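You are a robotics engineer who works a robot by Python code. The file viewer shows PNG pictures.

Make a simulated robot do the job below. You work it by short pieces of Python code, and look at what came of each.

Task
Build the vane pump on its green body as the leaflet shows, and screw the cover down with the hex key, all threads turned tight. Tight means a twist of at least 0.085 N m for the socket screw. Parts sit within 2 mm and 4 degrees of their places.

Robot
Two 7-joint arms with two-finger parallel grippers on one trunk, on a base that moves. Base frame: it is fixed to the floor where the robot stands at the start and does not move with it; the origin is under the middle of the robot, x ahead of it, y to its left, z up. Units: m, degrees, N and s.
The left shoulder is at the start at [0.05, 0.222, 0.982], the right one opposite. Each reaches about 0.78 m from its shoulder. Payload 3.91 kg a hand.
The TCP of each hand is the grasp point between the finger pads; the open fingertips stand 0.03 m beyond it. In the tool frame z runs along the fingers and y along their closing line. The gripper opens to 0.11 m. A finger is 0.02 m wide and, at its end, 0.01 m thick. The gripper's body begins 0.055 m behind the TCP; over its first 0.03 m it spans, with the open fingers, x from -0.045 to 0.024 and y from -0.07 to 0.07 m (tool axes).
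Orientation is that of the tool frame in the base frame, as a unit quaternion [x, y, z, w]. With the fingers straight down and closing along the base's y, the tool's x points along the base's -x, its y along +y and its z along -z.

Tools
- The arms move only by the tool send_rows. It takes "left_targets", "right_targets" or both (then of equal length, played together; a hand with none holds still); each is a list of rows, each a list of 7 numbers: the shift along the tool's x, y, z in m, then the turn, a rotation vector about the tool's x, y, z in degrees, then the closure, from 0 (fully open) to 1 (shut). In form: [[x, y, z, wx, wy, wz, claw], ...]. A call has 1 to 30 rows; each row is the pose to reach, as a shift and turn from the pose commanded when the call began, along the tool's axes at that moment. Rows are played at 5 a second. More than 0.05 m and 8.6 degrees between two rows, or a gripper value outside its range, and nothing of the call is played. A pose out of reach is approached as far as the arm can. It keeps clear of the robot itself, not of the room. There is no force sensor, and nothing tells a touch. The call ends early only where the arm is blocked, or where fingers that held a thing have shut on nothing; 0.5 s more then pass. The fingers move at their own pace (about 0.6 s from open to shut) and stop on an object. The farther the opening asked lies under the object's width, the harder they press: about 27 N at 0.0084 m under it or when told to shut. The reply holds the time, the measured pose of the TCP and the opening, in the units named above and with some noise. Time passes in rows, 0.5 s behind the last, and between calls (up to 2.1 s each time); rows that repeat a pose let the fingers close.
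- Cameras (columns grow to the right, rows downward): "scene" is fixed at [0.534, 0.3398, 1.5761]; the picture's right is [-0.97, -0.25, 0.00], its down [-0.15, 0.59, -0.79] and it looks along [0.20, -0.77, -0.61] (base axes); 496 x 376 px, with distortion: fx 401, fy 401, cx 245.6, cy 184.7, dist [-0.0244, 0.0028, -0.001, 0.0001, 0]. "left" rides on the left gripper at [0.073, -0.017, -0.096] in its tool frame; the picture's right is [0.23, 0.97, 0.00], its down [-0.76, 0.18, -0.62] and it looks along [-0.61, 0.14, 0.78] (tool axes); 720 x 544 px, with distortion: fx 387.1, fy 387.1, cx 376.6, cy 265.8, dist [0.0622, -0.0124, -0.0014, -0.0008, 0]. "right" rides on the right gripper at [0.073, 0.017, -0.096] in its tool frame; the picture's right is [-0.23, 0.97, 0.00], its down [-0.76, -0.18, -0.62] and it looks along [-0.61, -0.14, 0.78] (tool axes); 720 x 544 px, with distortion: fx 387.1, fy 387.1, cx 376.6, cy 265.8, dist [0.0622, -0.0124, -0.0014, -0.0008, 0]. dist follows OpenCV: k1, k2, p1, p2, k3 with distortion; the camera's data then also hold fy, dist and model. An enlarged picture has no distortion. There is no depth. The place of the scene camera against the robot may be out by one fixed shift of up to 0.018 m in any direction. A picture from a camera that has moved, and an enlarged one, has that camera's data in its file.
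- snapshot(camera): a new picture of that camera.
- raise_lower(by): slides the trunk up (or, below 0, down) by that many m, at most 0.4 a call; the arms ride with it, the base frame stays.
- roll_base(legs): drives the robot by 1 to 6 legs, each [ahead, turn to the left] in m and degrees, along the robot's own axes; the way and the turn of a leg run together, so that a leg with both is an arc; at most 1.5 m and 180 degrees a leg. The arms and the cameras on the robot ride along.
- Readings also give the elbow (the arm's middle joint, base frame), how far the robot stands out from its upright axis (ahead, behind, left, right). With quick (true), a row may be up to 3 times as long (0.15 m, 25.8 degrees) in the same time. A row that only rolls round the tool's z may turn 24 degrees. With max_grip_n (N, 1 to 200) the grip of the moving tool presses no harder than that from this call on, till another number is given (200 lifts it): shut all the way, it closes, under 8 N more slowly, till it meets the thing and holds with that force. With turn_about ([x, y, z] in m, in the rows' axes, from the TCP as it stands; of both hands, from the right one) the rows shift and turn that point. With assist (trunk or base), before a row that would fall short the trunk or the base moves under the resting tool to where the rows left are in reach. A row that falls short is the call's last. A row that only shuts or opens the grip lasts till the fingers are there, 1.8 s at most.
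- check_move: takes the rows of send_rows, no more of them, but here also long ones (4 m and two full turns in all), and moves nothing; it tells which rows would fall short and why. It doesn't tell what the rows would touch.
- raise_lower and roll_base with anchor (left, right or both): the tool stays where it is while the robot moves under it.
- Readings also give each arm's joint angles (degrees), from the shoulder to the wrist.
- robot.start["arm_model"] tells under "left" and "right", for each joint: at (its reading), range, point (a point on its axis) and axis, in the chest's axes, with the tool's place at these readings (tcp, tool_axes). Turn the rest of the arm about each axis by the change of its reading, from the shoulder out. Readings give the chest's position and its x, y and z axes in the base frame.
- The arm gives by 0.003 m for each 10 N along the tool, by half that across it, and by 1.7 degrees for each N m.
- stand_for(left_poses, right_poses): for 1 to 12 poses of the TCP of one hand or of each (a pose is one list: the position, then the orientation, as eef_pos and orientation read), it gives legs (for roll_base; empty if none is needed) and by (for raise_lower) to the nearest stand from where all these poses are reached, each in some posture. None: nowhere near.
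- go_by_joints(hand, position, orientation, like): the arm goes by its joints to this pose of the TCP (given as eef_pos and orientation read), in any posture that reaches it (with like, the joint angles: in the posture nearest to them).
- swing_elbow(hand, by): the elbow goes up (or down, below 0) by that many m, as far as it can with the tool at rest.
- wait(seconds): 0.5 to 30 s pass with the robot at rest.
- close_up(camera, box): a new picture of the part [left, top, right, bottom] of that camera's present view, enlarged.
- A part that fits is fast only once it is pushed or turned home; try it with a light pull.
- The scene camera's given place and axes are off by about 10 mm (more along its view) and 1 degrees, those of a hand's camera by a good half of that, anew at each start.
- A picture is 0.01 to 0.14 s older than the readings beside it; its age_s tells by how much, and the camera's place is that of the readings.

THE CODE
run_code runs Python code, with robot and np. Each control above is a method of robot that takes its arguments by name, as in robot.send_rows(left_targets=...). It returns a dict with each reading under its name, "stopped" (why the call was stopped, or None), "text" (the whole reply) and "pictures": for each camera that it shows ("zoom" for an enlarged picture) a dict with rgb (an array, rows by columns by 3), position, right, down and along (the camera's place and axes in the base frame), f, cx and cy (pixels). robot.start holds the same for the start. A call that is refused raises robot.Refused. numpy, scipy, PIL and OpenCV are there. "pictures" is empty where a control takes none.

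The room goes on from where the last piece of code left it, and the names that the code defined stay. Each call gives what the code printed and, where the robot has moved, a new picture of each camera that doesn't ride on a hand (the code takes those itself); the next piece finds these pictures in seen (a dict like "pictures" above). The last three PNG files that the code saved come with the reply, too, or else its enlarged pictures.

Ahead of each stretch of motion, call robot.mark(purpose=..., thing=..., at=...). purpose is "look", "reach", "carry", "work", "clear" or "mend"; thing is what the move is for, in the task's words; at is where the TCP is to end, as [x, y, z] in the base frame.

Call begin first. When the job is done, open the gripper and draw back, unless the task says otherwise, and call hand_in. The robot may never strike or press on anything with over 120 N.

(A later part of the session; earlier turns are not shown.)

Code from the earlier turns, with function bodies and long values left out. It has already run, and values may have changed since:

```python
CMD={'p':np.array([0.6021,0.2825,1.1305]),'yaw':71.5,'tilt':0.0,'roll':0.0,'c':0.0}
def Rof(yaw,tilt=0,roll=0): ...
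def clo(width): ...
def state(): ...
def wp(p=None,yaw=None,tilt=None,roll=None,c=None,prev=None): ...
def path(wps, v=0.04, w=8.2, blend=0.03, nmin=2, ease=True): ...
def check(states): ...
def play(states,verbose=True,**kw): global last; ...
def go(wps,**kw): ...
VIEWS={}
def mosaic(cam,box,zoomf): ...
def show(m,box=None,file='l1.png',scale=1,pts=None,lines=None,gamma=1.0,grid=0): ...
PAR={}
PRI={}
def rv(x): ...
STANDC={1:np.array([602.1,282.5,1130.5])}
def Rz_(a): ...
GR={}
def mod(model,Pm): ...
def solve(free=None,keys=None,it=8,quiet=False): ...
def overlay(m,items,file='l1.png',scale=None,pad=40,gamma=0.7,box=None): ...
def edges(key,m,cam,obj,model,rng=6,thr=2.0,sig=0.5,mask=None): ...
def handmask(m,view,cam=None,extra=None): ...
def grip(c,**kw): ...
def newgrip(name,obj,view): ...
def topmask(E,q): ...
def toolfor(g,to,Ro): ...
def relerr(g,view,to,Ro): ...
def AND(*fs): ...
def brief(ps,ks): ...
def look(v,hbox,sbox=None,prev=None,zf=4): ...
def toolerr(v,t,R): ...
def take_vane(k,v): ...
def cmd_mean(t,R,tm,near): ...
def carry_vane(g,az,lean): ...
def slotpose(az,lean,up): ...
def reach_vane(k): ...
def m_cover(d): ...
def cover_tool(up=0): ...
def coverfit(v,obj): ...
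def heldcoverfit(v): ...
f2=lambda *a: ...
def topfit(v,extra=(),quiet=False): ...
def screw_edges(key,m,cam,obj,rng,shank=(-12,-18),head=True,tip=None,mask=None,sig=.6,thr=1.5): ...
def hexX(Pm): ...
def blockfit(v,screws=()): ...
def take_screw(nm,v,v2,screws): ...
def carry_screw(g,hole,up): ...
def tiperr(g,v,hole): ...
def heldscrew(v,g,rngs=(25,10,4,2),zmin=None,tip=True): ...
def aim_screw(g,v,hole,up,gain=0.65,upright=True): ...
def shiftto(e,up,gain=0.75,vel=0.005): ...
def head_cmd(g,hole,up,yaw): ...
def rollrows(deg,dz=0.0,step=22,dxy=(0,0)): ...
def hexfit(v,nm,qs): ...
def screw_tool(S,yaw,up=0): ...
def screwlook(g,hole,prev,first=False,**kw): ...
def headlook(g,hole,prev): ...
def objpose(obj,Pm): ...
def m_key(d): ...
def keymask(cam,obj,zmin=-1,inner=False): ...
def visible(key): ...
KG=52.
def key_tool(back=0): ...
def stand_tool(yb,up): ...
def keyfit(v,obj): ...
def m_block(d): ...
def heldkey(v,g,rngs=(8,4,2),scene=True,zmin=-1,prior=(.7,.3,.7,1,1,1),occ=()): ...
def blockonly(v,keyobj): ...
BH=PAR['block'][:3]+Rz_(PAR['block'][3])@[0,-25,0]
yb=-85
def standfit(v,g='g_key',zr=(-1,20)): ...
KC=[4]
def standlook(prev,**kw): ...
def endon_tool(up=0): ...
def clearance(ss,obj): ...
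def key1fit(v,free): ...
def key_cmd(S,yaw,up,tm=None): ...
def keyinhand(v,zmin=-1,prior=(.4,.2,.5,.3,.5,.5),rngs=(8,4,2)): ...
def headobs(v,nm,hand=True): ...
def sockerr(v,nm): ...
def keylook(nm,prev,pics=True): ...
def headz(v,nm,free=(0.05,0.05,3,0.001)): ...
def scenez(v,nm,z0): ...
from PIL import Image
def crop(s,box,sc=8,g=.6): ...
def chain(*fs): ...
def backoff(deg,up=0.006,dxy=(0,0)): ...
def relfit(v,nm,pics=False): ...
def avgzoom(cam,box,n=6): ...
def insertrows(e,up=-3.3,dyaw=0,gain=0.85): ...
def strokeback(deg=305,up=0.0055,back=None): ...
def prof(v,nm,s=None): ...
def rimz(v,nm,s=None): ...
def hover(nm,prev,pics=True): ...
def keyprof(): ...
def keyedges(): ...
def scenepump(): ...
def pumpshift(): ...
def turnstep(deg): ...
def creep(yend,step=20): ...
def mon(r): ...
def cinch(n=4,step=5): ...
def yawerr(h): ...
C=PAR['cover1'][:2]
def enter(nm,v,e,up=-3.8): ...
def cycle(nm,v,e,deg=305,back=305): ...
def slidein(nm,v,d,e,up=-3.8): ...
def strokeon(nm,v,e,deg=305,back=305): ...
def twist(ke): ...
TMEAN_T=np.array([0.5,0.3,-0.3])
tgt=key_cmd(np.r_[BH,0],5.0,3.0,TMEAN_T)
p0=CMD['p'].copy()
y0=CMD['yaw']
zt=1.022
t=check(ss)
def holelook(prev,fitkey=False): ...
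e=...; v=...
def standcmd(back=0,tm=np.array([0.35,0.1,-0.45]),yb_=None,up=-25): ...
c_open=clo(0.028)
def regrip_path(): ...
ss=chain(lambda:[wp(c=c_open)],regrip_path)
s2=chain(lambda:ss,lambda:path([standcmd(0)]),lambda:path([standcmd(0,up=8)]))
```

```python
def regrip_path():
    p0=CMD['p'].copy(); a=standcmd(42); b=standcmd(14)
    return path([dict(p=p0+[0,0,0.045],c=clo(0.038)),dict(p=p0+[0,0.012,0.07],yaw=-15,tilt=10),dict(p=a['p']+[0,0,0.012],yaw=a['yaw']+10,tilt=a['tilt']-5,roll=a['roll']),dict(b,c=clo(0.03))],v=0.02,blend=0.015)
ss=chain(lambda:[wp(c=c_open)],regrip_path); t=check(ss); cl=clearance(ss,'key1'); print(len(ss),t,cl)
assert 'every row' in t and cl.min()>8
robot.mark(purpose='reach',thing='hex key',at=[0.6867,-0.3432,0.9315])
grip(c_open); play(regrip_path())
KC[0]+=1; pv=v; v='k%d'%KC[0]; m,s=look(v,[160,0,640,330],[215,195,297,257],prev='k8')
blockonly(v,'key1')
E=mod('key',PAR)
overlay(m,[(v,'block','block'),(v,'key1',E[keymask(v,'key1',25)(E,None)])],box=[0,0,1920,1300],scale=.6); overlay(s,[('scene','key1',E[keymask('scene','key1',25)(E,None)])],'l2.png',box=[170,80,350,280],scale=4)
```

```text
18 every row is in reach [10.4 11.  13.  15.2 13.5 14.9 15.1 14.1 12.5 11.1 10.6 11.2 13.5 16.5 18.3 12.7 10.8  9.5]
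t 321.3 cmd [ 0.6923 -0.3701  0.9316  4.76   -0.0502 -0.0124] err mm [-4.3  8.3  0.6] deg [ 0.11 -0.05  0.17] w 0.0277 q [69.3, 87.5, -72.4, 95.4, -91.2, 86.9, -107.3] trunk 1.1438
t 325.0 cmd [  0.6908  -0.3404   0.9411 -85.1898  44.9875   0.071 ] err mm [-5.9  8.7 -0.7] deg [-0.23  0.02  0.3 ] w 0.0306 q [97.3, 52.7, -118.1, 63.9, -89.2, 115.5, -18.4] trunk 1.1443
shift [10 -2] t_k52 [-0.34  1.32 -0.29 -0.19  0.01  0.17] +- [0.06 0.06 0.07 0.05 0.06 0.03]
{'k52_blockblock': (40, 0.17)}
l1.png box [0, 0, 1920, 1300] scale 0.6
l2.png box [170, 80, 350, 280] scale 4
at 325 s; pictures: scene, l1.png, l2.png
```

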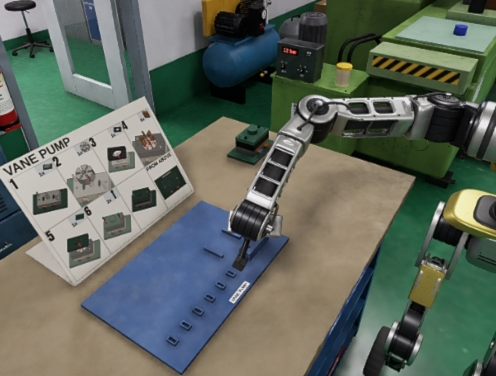

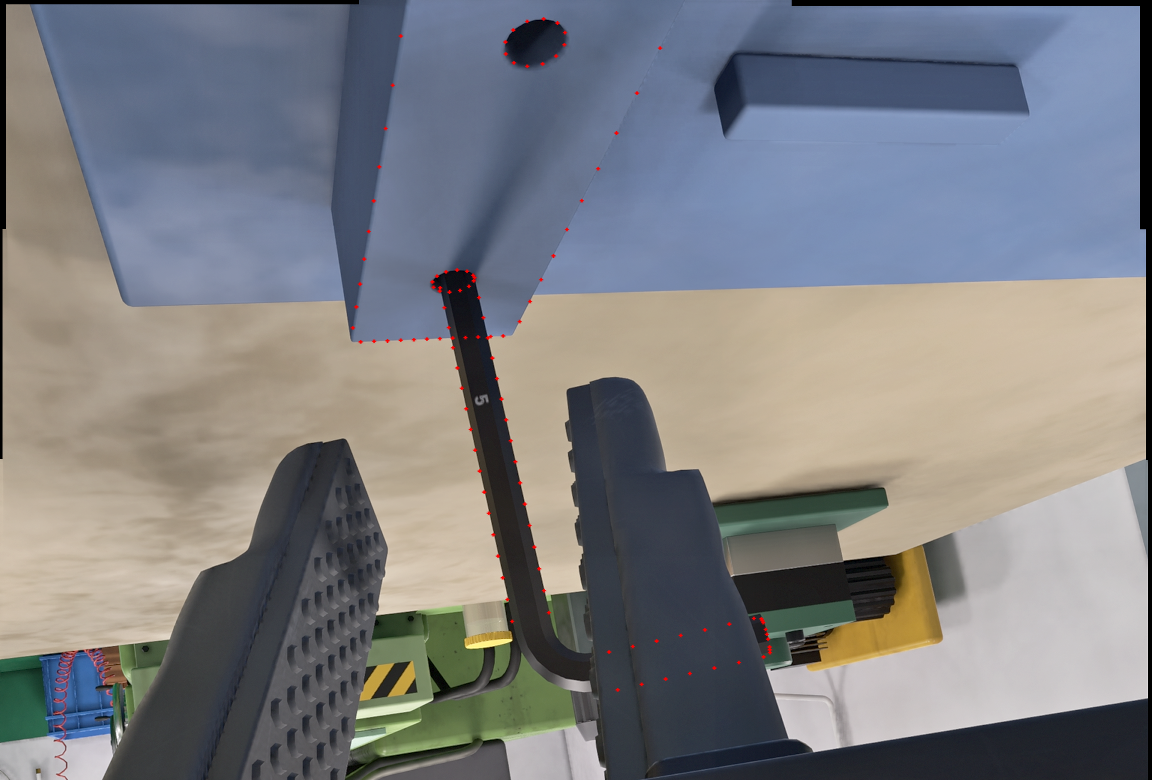

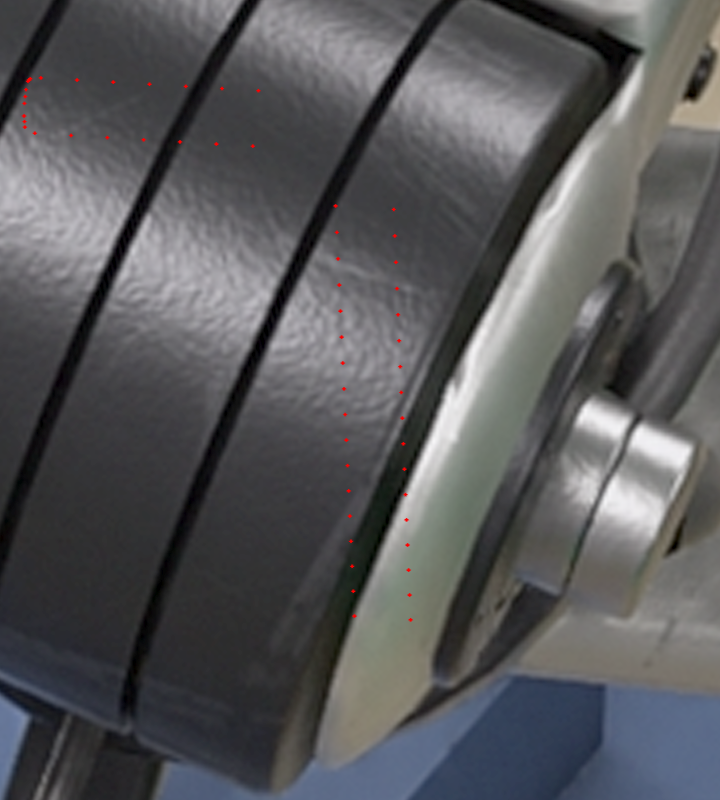

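```python
PRI['key1']=(PAR['key1'].copy(),np.array([.3,.3,.2,3,.7,.7]))
for rng in (6,3):
    edges(v+'_key1',m,v,'key1','key',rng,mask=AND(topmask,handmask(m,v),keymask(v,'key1',28)))
    solve(['key1'],[v+'_key1'],quiet=True)
brief(['key1'],[v+'_key1'])
to,Ro=objpose('key1',PAR); t,R=toolfor('g_key',to,Ro); t=t+R@[0,0,0.5]
tg=cmd_mean(t,R,np.array([0.1,0.5,-0.4]),yb); print(tg)
ss=path([dict(tg,c=clo(0.022))],v=0.008); print(clearance(ss,'key1')); tt=check(ss); assert 'every row' in tt,tt
play(ss)
KC[0]+=1; pv=v; v='k%d'%KC[0]; m,s=look(v,[160,0,640,330],None,prev=pv)
blockonly(v,'key1'); te=toolerr(v,t,R); print(te)
if np.abs(te[0]).max()<1.3:
    grip(1.0)
    KC[0]+=1; pv=v; v='k%d'%KC[0]; m,s=look(v,[160,0,640,330],None,prev=pv); blockonly(v,'key1')
overlay(m,[(v,'block','block'),(v,'key1',E[keymask(v,'key1',25)(E,None)])],box=[0,0,1920,1300],scale=.6)
```

```text
key1 [ 687.79 -362.9   860.06    6.31   -0.62    2.85] +- [0.03 0.29 0.2  1.86 0.56 0.03]
{'k52_key1': (32, 0.03)}
{'p': array([ 0.695 , -0.3516,  0.9309]), 'yaw': np.float64(-81.35256054263756), 'tilt': np.float64(44.87734208915316), 'roll': np.float64(4.522999660375623)}
[9.3 8.9 8.4 7.6]
t 326.1 cmd [  0.695   -0.3516   0.9309 -81.3526  44.8773   4.523 ] err mm [-5.2  8.5  0.6] deg [-0.18 -0.31  0.29] w 0.0226 q [96.1, 54.3, -118.1, 63.7, -88.9, 114.5, -21.4] trunk 1.1443
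shift [-12   2] t_k53 [ 0.34  0.78 -0.53 -0.1  -0.26 -0.01] +- [0.05 0.05 0.05 0.04 0.05 0.02]
{'k53_blockblock': (42, 0.13)}
(array([ 0.19,  0.36, -0.1 ]), array([-0.16, -0.12,  0.19]))
t 326.7 cmd [  0.695   -0.3516   0.9309 -81.3526  44.8773   4.523 ] err mm [-5.4  8.4  0.6] deg [-0.18 -0.31  0.29] w 0.0048 q [96.0, 54.3, -118.1, 63.7, -88.9, 114.5, -21.4] trunk 1.1443
shift [ 4 -1] t_k54 [ 0.08  0.59 -0.63 -0.09 -0.28  0.02] +- [0.05 0.05 0.05 0.04 0.05 0.02]
{'k54_blockblock': (43, 0.19)}
l1.png box [0, 0, 1920, 1300] scale 0.6
at 327 s; pictures: scene, l1.png
```

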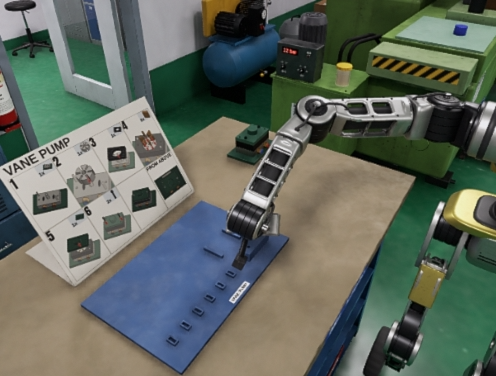

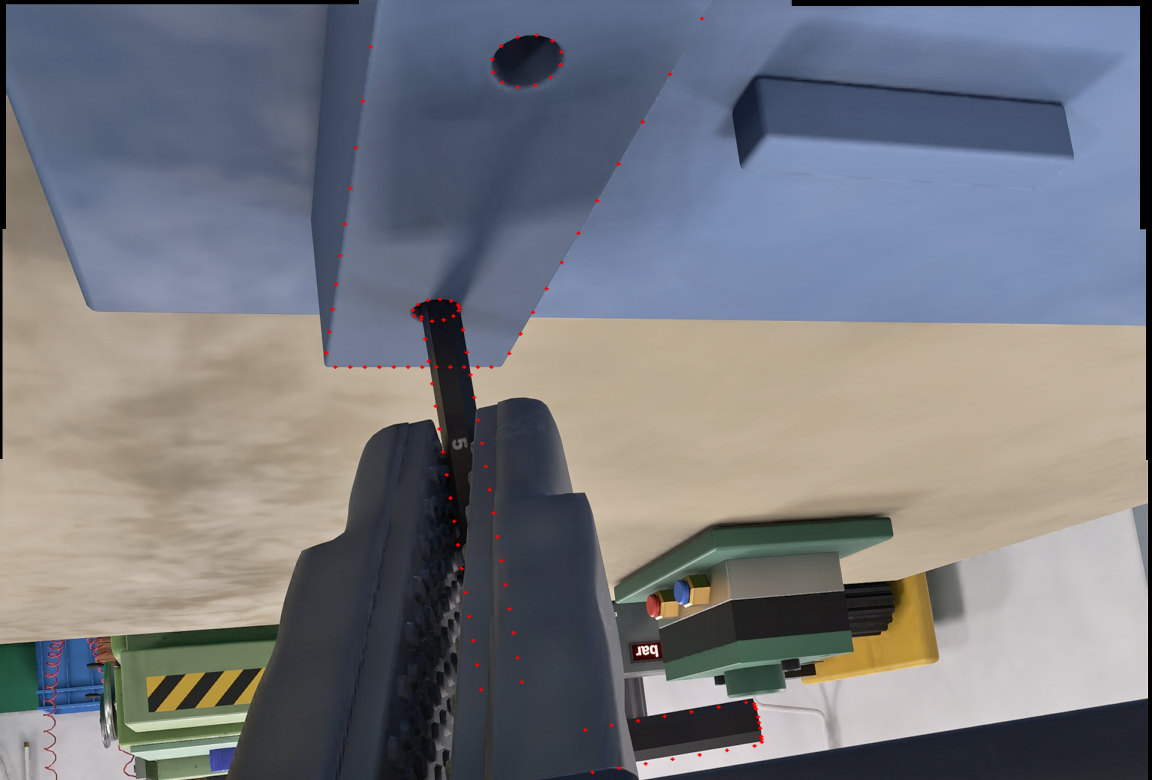

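```python
newgrip('g_k3','key1',v); print(PAR['g_k3'])
to0,Ro0=objpose('key0',PAR); t,R=toolfor('g_k3',to0,Ro0); TM0=np.array([0.35,-0.2,-0.45])
tg=cmd_mean(t+[0,0,3],R,TM0,-108); print(tg)
ax=objpose('key1',PAR)[1][:,2]; ax=0.8*ax+0.2*np.array([0,0,1.]); p0=CMD['p'].copy()
ss=chain(lambda:path([dict(p=p0+ax*0.040),dict(tg,p=tg['p']+[0,0,0.045]),tg],v=0.014,blend=0.009))
def keypts(s_):
    b=PAR['b_5']; tt=rv(b[3:])@(s_[:3]*1e3-STANDC[5])+STANDC[5]+b[:3]; Rr=Rof(*s_[3:6]).as_matrix()
    return tt+(np.array([[0,0,0],[0,0,92],[33,0,92]])@GR['g_k3'].T+PAR['g_k3'][:3])@Rr.T
for s_ in ss: print(np.round(keypts(s_)[0]-BH,1),np.round(keypts(s_)[:,2]))
print(check(ss))
```

```text
[37.3158 -0.2781 63.4003  0.      0.      0.    ]
{'p': array([ 0.7573, -0.3528,  0.893 ]), 'yaw': np.float64(-109.4577804585627), 'tilt': np.float64(-45.21659602731708), 'roll': np.float64(0.9217596665143698)}
[ -1.   -0.8 -20.2] [865. 957. 955.]
[-0.5 -0.7 -7.4] [878. 970. 968.]
[-0.  -0.5  6.2] [891. 983. 981.]
[ 3.2  7.1 11.1] [896. 988. 986.]
[ 7.5 16.9  8.2] [893. 983. 981.]
[12.6 26.7  6. ] [891. 977. 975.]
[18.5 36.4  5. ] [890. 971. 969.]
[25.2 45.7  5.3] [890. 964. 963.]
[32.6 54.3  6.7] [892. 958. 957.]
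[40.6 62.2  9.3] [894. 951. 950.]
[49.2 69.1 13. ] [898. 945. 944.]
[58.2 74.9 17.6] [903. 939. 938.]
[67.4 79.5 22.9] [908. 933. 932.]
[76.7 82.8 28.6] [914. 926. 926.]
[85.5 84.6 29.5] [915. 916. 916.]
[86.2 84.7 16.6] [902. 902. 902.]
[86.2 84.7  3. ] [888. 888. 888.]
[86.2 84.7 -6.3] [879. 879. 879.]
[86.2 84.7 -9.4] [876. 876. 876.]
every row is in reach
at 327 s; pictures: scene
```

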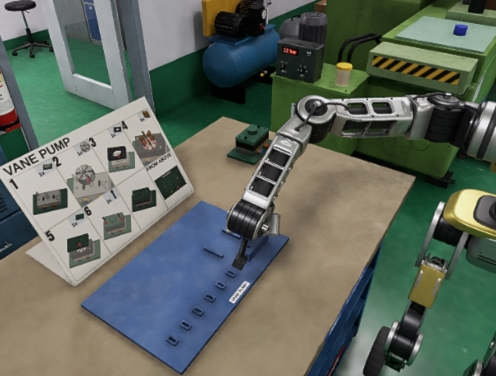

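```python
ss=path([dict(p=p0+ax*0.054),dict(tg,p=tg['p']+[0,0,0.045]),tg],v=0.012,blend=0.012)
print([round(keypts(s_)[0][2]) for s_ in ss]); tt=check(ss); assert 'every row' in tt,tt
robot.mark(purpose='carry',thing='hex key',at=list(np.round(t/1e3,4)))
play(ss)
KC[0]+=1; v='k%d'%KC[0]; m,s=look(v,[100,0,640,330],[196,213,278,275],prev='k3')
blockonly(v,('g_k3',v)); heldkey(v,'g_k3',prior=(1,.5,1,2,2,2)); print(relerr('g_k3',v,to0,Ro0))
go_=('g_k3',v)
overlay(m,[(v,'block','block'),(v,go_,E[keymask(v,go_)(E,None)])],box=[0,0,2160,1300],scale=.55); overlay(s,[('scene',go_,E[keymask('scene',go_)(E,None)])],'l2.png',box=[0,0,496,376],scale=2)
```

```text
[864, 875, 887, 898, 908, 907, 903, 900, 899, 899, 900, 901, 904, 908, 912, 915, 909, 898, 886, 878, 876]
t 331.3 cmd [   0.7573   -0.3528    0.893  -109.4578  -45.2166    0.9218] err mm [-5.   8.1  0.4] deg [-0.14 -0.26  0.36] w 0.0048 q [110.3, 103.6, -127.6, 95.9, -85.8, 28.2, -14.2] trunk 1.1455
shift [5 2] t_k55 [ 0.18  0.43 -0.39  0.03 -0.23  0.15] +- [0.06 0.08 0.15 0.06 0.06 0.05]
{'k55_blockblock': (32, 0.38)}
g_k3 [37.75 -0.   63.61  0.32  0.23  0.6 ] +- [0.02 0.01 0.04 0.4  0.13 0.4 ]
t_k55 [ 0.11  0.57 -0.61  0.05 -0.18  0.18] +- [0.05 0.04 0.07 0.06 0.05 0.05]
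{'k55_hk': (48, 0.12), 'k55_shk': (34, 0.23)}
(array([0.01, 1.2 , 3.12]), array([ 0.47,  0.36, -0.02]))
l1.png box [0, 0, 2160, 1300] scale 0.55
l2.png box [0, 0, 496, 376] scale 2
at 331 s; pictures: scene, l1.png, l2.png
```

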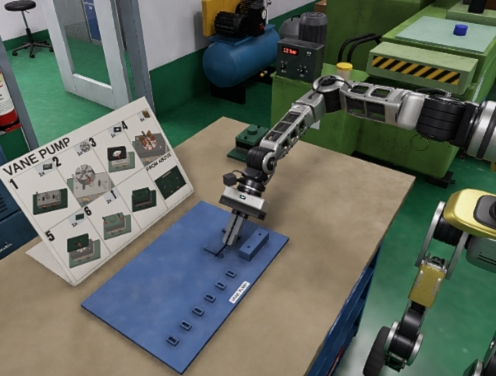

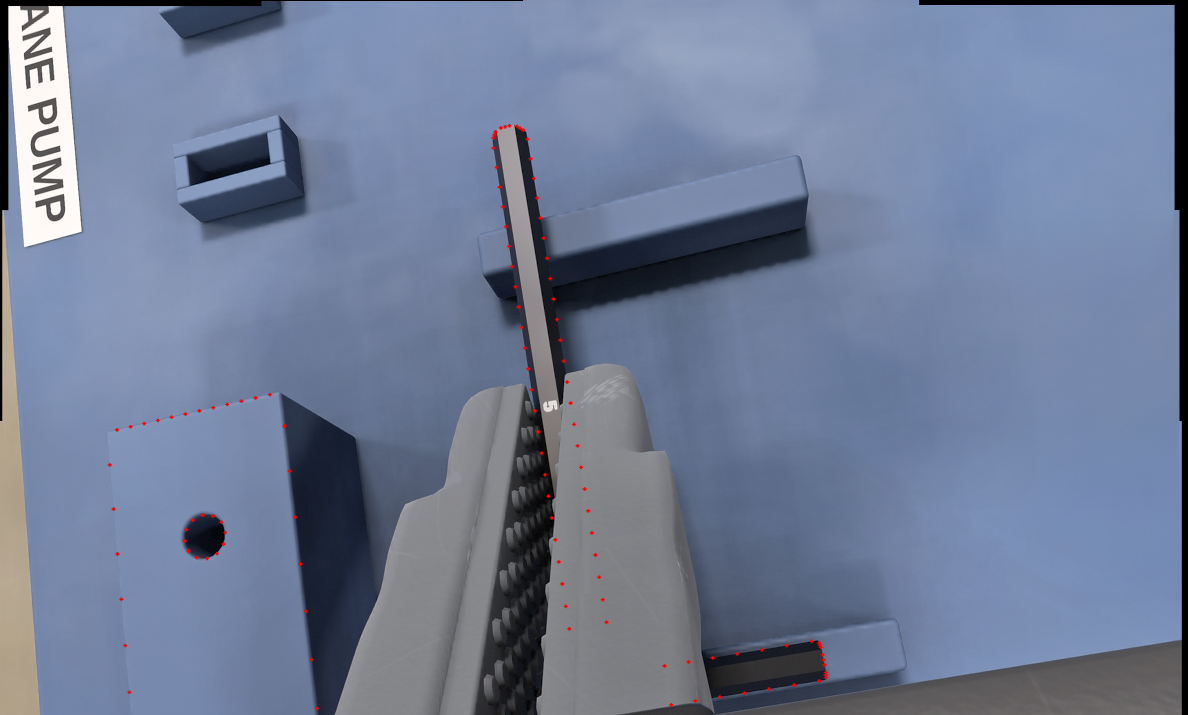

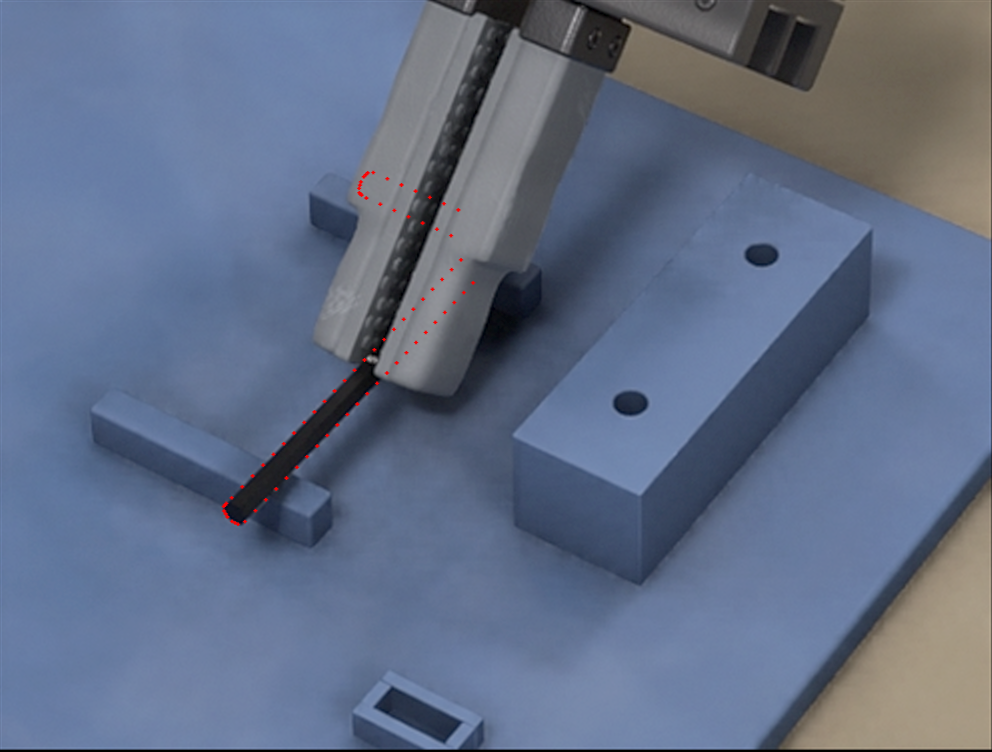

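```python
go([dict(p=CMD['p']+[0,-0.0009,-0.0028])],v=0.003)
KC[0]+=1; pv=v; v='k%d'%KC[0]; m,s=look(v,[100,0,640,330],[196,213,278,275],prev=pv)
blockonly(v,('g_k3',v)); e,er=relerr('g_k3',v,to0,Ro0); print(e,er)
assert e[2]<1.2 and np.linalg.norm(e[:2])<1.5
robot.mark(purpose='clear',thing='hex key',at=[0.605,-0.335,1.02])
grip(clo(0.022))
p0=CMD['p'].copy(); zt=Rof(*state()[3:6]).apply([0,0,1])
ss=path([dict(p=p0-0.015*zt+[0,0,0.05]),dict(p=[0.61,-0.343,1.02],tilt=-15,c=0.0)],v=0.025,blend=0.025)
print(clearance(ss,'key0')); tt=check(ss); assert 'every row' in tt,tt
play(ss)
s1=mosaic('scene',[213,110,295,172],6); show(s1,[60,60,420,350],'l1.png',3,gamma=.65)
s2=mosaic('scene',[196,213,278,275],6); overlay(s2,[('scene','key0',E[keymask('scene','key0')(E,None)])],'l2.png',box=[0,0,496,376],scale=2)
s3=mosaic('scene',[0,90,200,290],5); show(s3,[0,0,1000,1000],'l3.png',1,gamma=.8)
print(pumpshift(),rimz(None,'sb1',s1),rimz(None,'sa1',s1))
```

```text
t 332.0 cmd [   0.7573   -0.3537    0.8902 -109.4578  -45.2166    0.9218] err mm [-5.4  8.5  1.8] deg [-0.22 -0.32  0.33] w 0.0048 q [105.3, 103.0, -124.2, 96.1, -84.4, 26.6, -14.6] trunk 1.144
shift [ 3 -7] t_k56 [-0.2  -0.14  0.02 -0.03 -0.26  0.14] +- [0.06 0.09 0.16 0.06 0.06 0.05]
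{'k56_blockblock': (32, 0.32)}
[-0.22 -0.45  0.89] [ 0.4   0.28 -0.06]
t 332.6 cmd [   0.7573   -0.3537    0.8902 -109.4578  -45.2166    0.9218] err mm [-5.5  8.6  1.9] deg [-0.02 -0.23  0.46] w 0.0218 q [105.3, 103.0, -124.3, 96.1, -84.4, 26.6, -14.6] trunk 1.144
[  7.6  19.4  40.4  55.5  64.8  76.1  89.5 104.5 120.7 132.3 136.2]
t 335.2 cmd [   0.61     -0.343     1.02   -109.4578  -15.        0.9218] err mm [-6.4  7.8  1.1] deg [ 0.07 -0.11  0.2 ] w 0.1097 q [106.1, 92.9, -93.4, 118.1, -90.3, 87.5, 24.4] trunk 1.1454
l2.png box [0, 0, 496, 376] scale 2
[ 0.    0.    0.01 -0.    0.02 -0.01] 931.42 925.85
at 335 s; pictures: scene, l1.png, l2.png, l3.png
```

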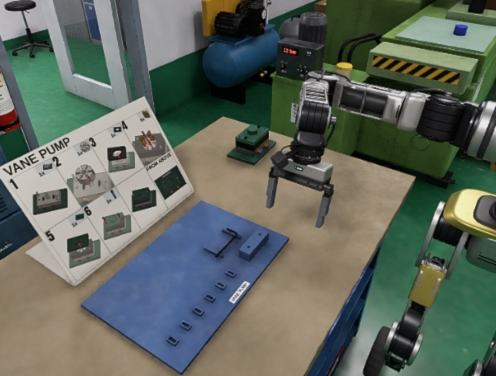

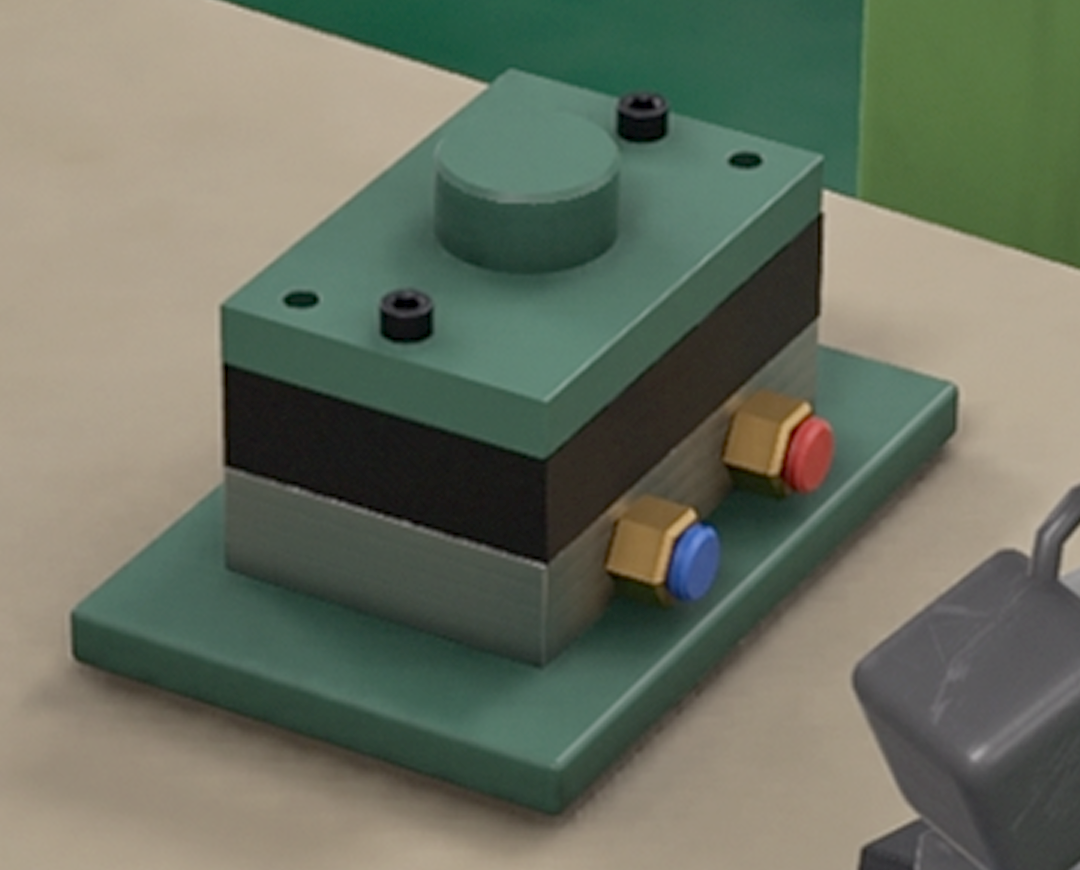

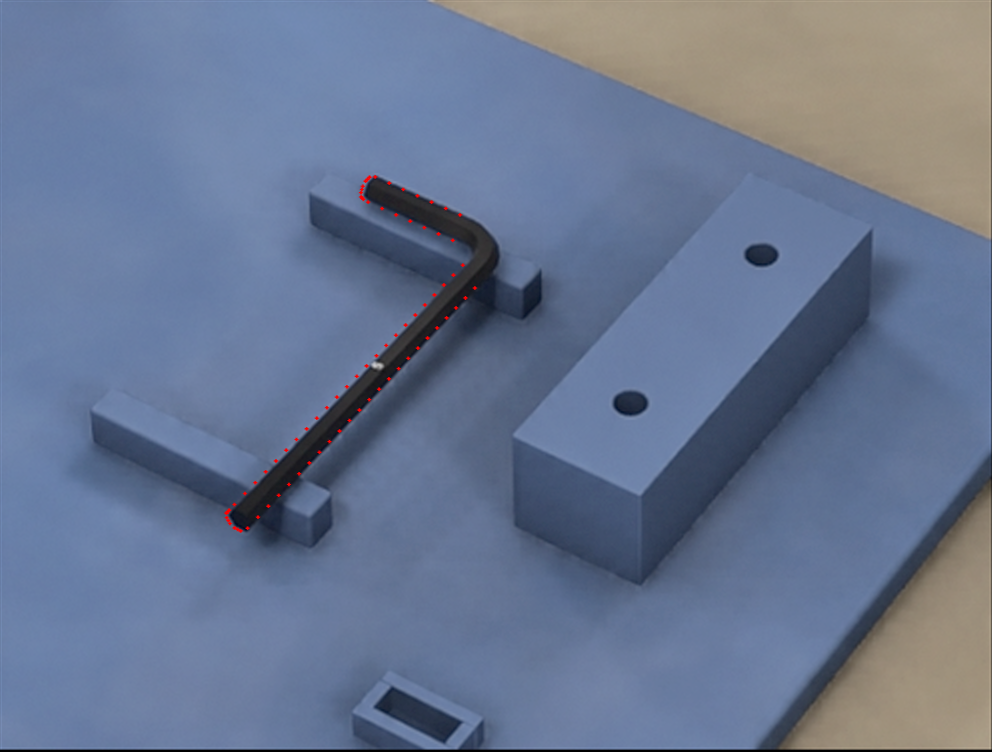

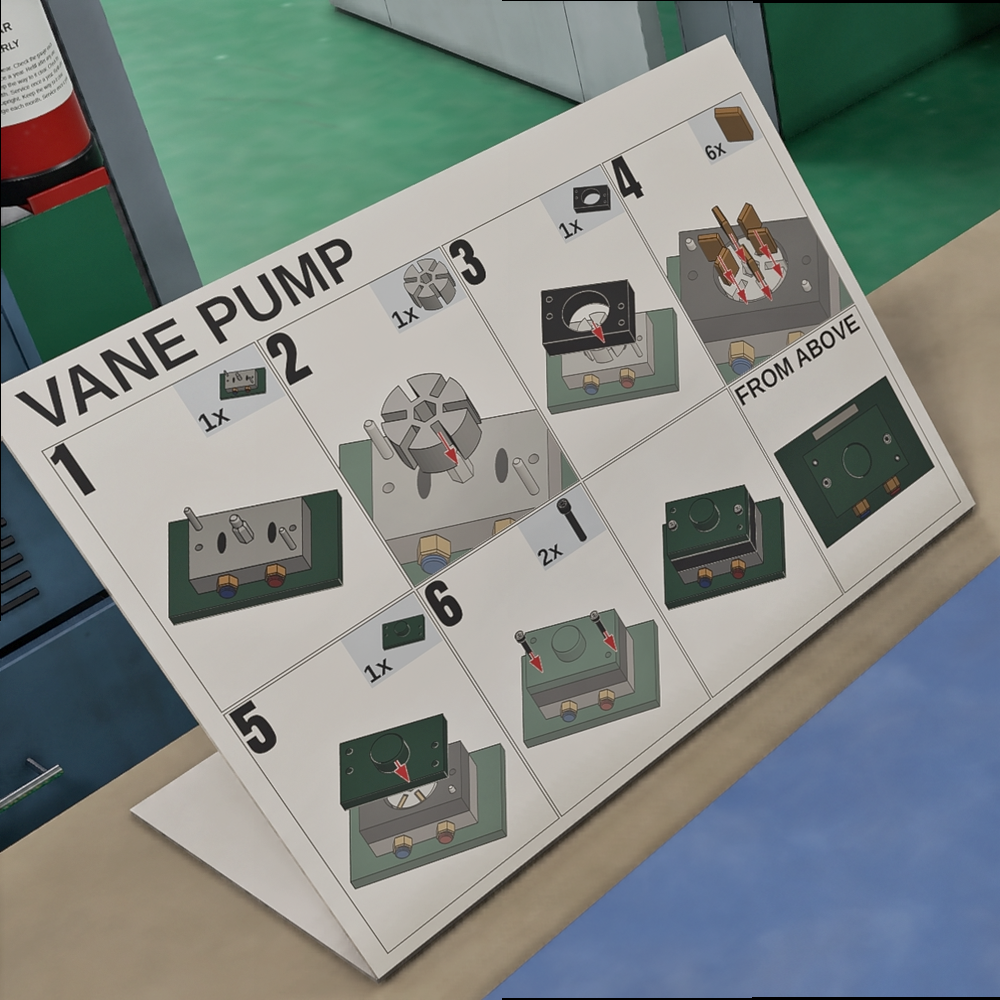

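```python
for nm,ref in (('sb1','k29'),('sa1','k48')):
    for lab,s_ in (('at tightening',VIEWS[ref]['s']),('now',s1)):
        zs,p=prof(None,nm,s_); g=p[:,2]+p[:,0]-0.8*p[:,1]
        from scipy.signal import find_peaks
        i,_=find_peaks(g,prominence=4); d=np.gradient(p[:,1]); j=np.argmin(np.where(zs<923,d,9))
        print(nm,lab,'bright rims',np.round(zs[i],1),'lower edge of head',round(zs[j],1))
print('cover top',PAR['cover1'][2])
Image.fromarray(np.hstack([crop(VIEWS['k29']['s'],[175,200,220,245],10,.5),crop(mosaic('scene',[213,100,295,162],6),[175,200,220,245],10,.5)])).save('l1.png')
```

```text
sb1 at tightening bright rims [919.  925.9] lower edge of head 919.8
sb1 now bright rims [919. 926.] lower edge of head 919.8
sa1 at tightening bright rims [918.8 925.7] lower edge of head 919.6
sa1 now bright rims [918.8 925.8 929.3] lower edge of head 919.6
cover top 919.6659197189919
at 335 s; pictures: l1.png
```

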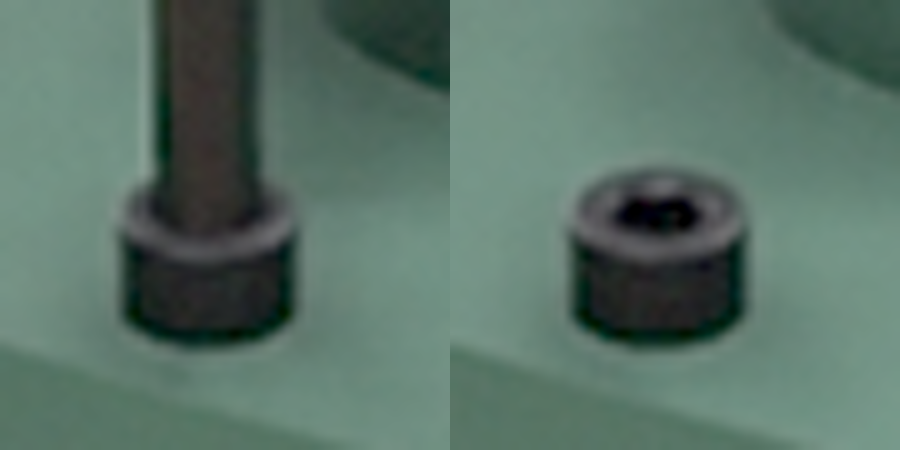

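Request:
hand_in()

```text
Handed in.
```

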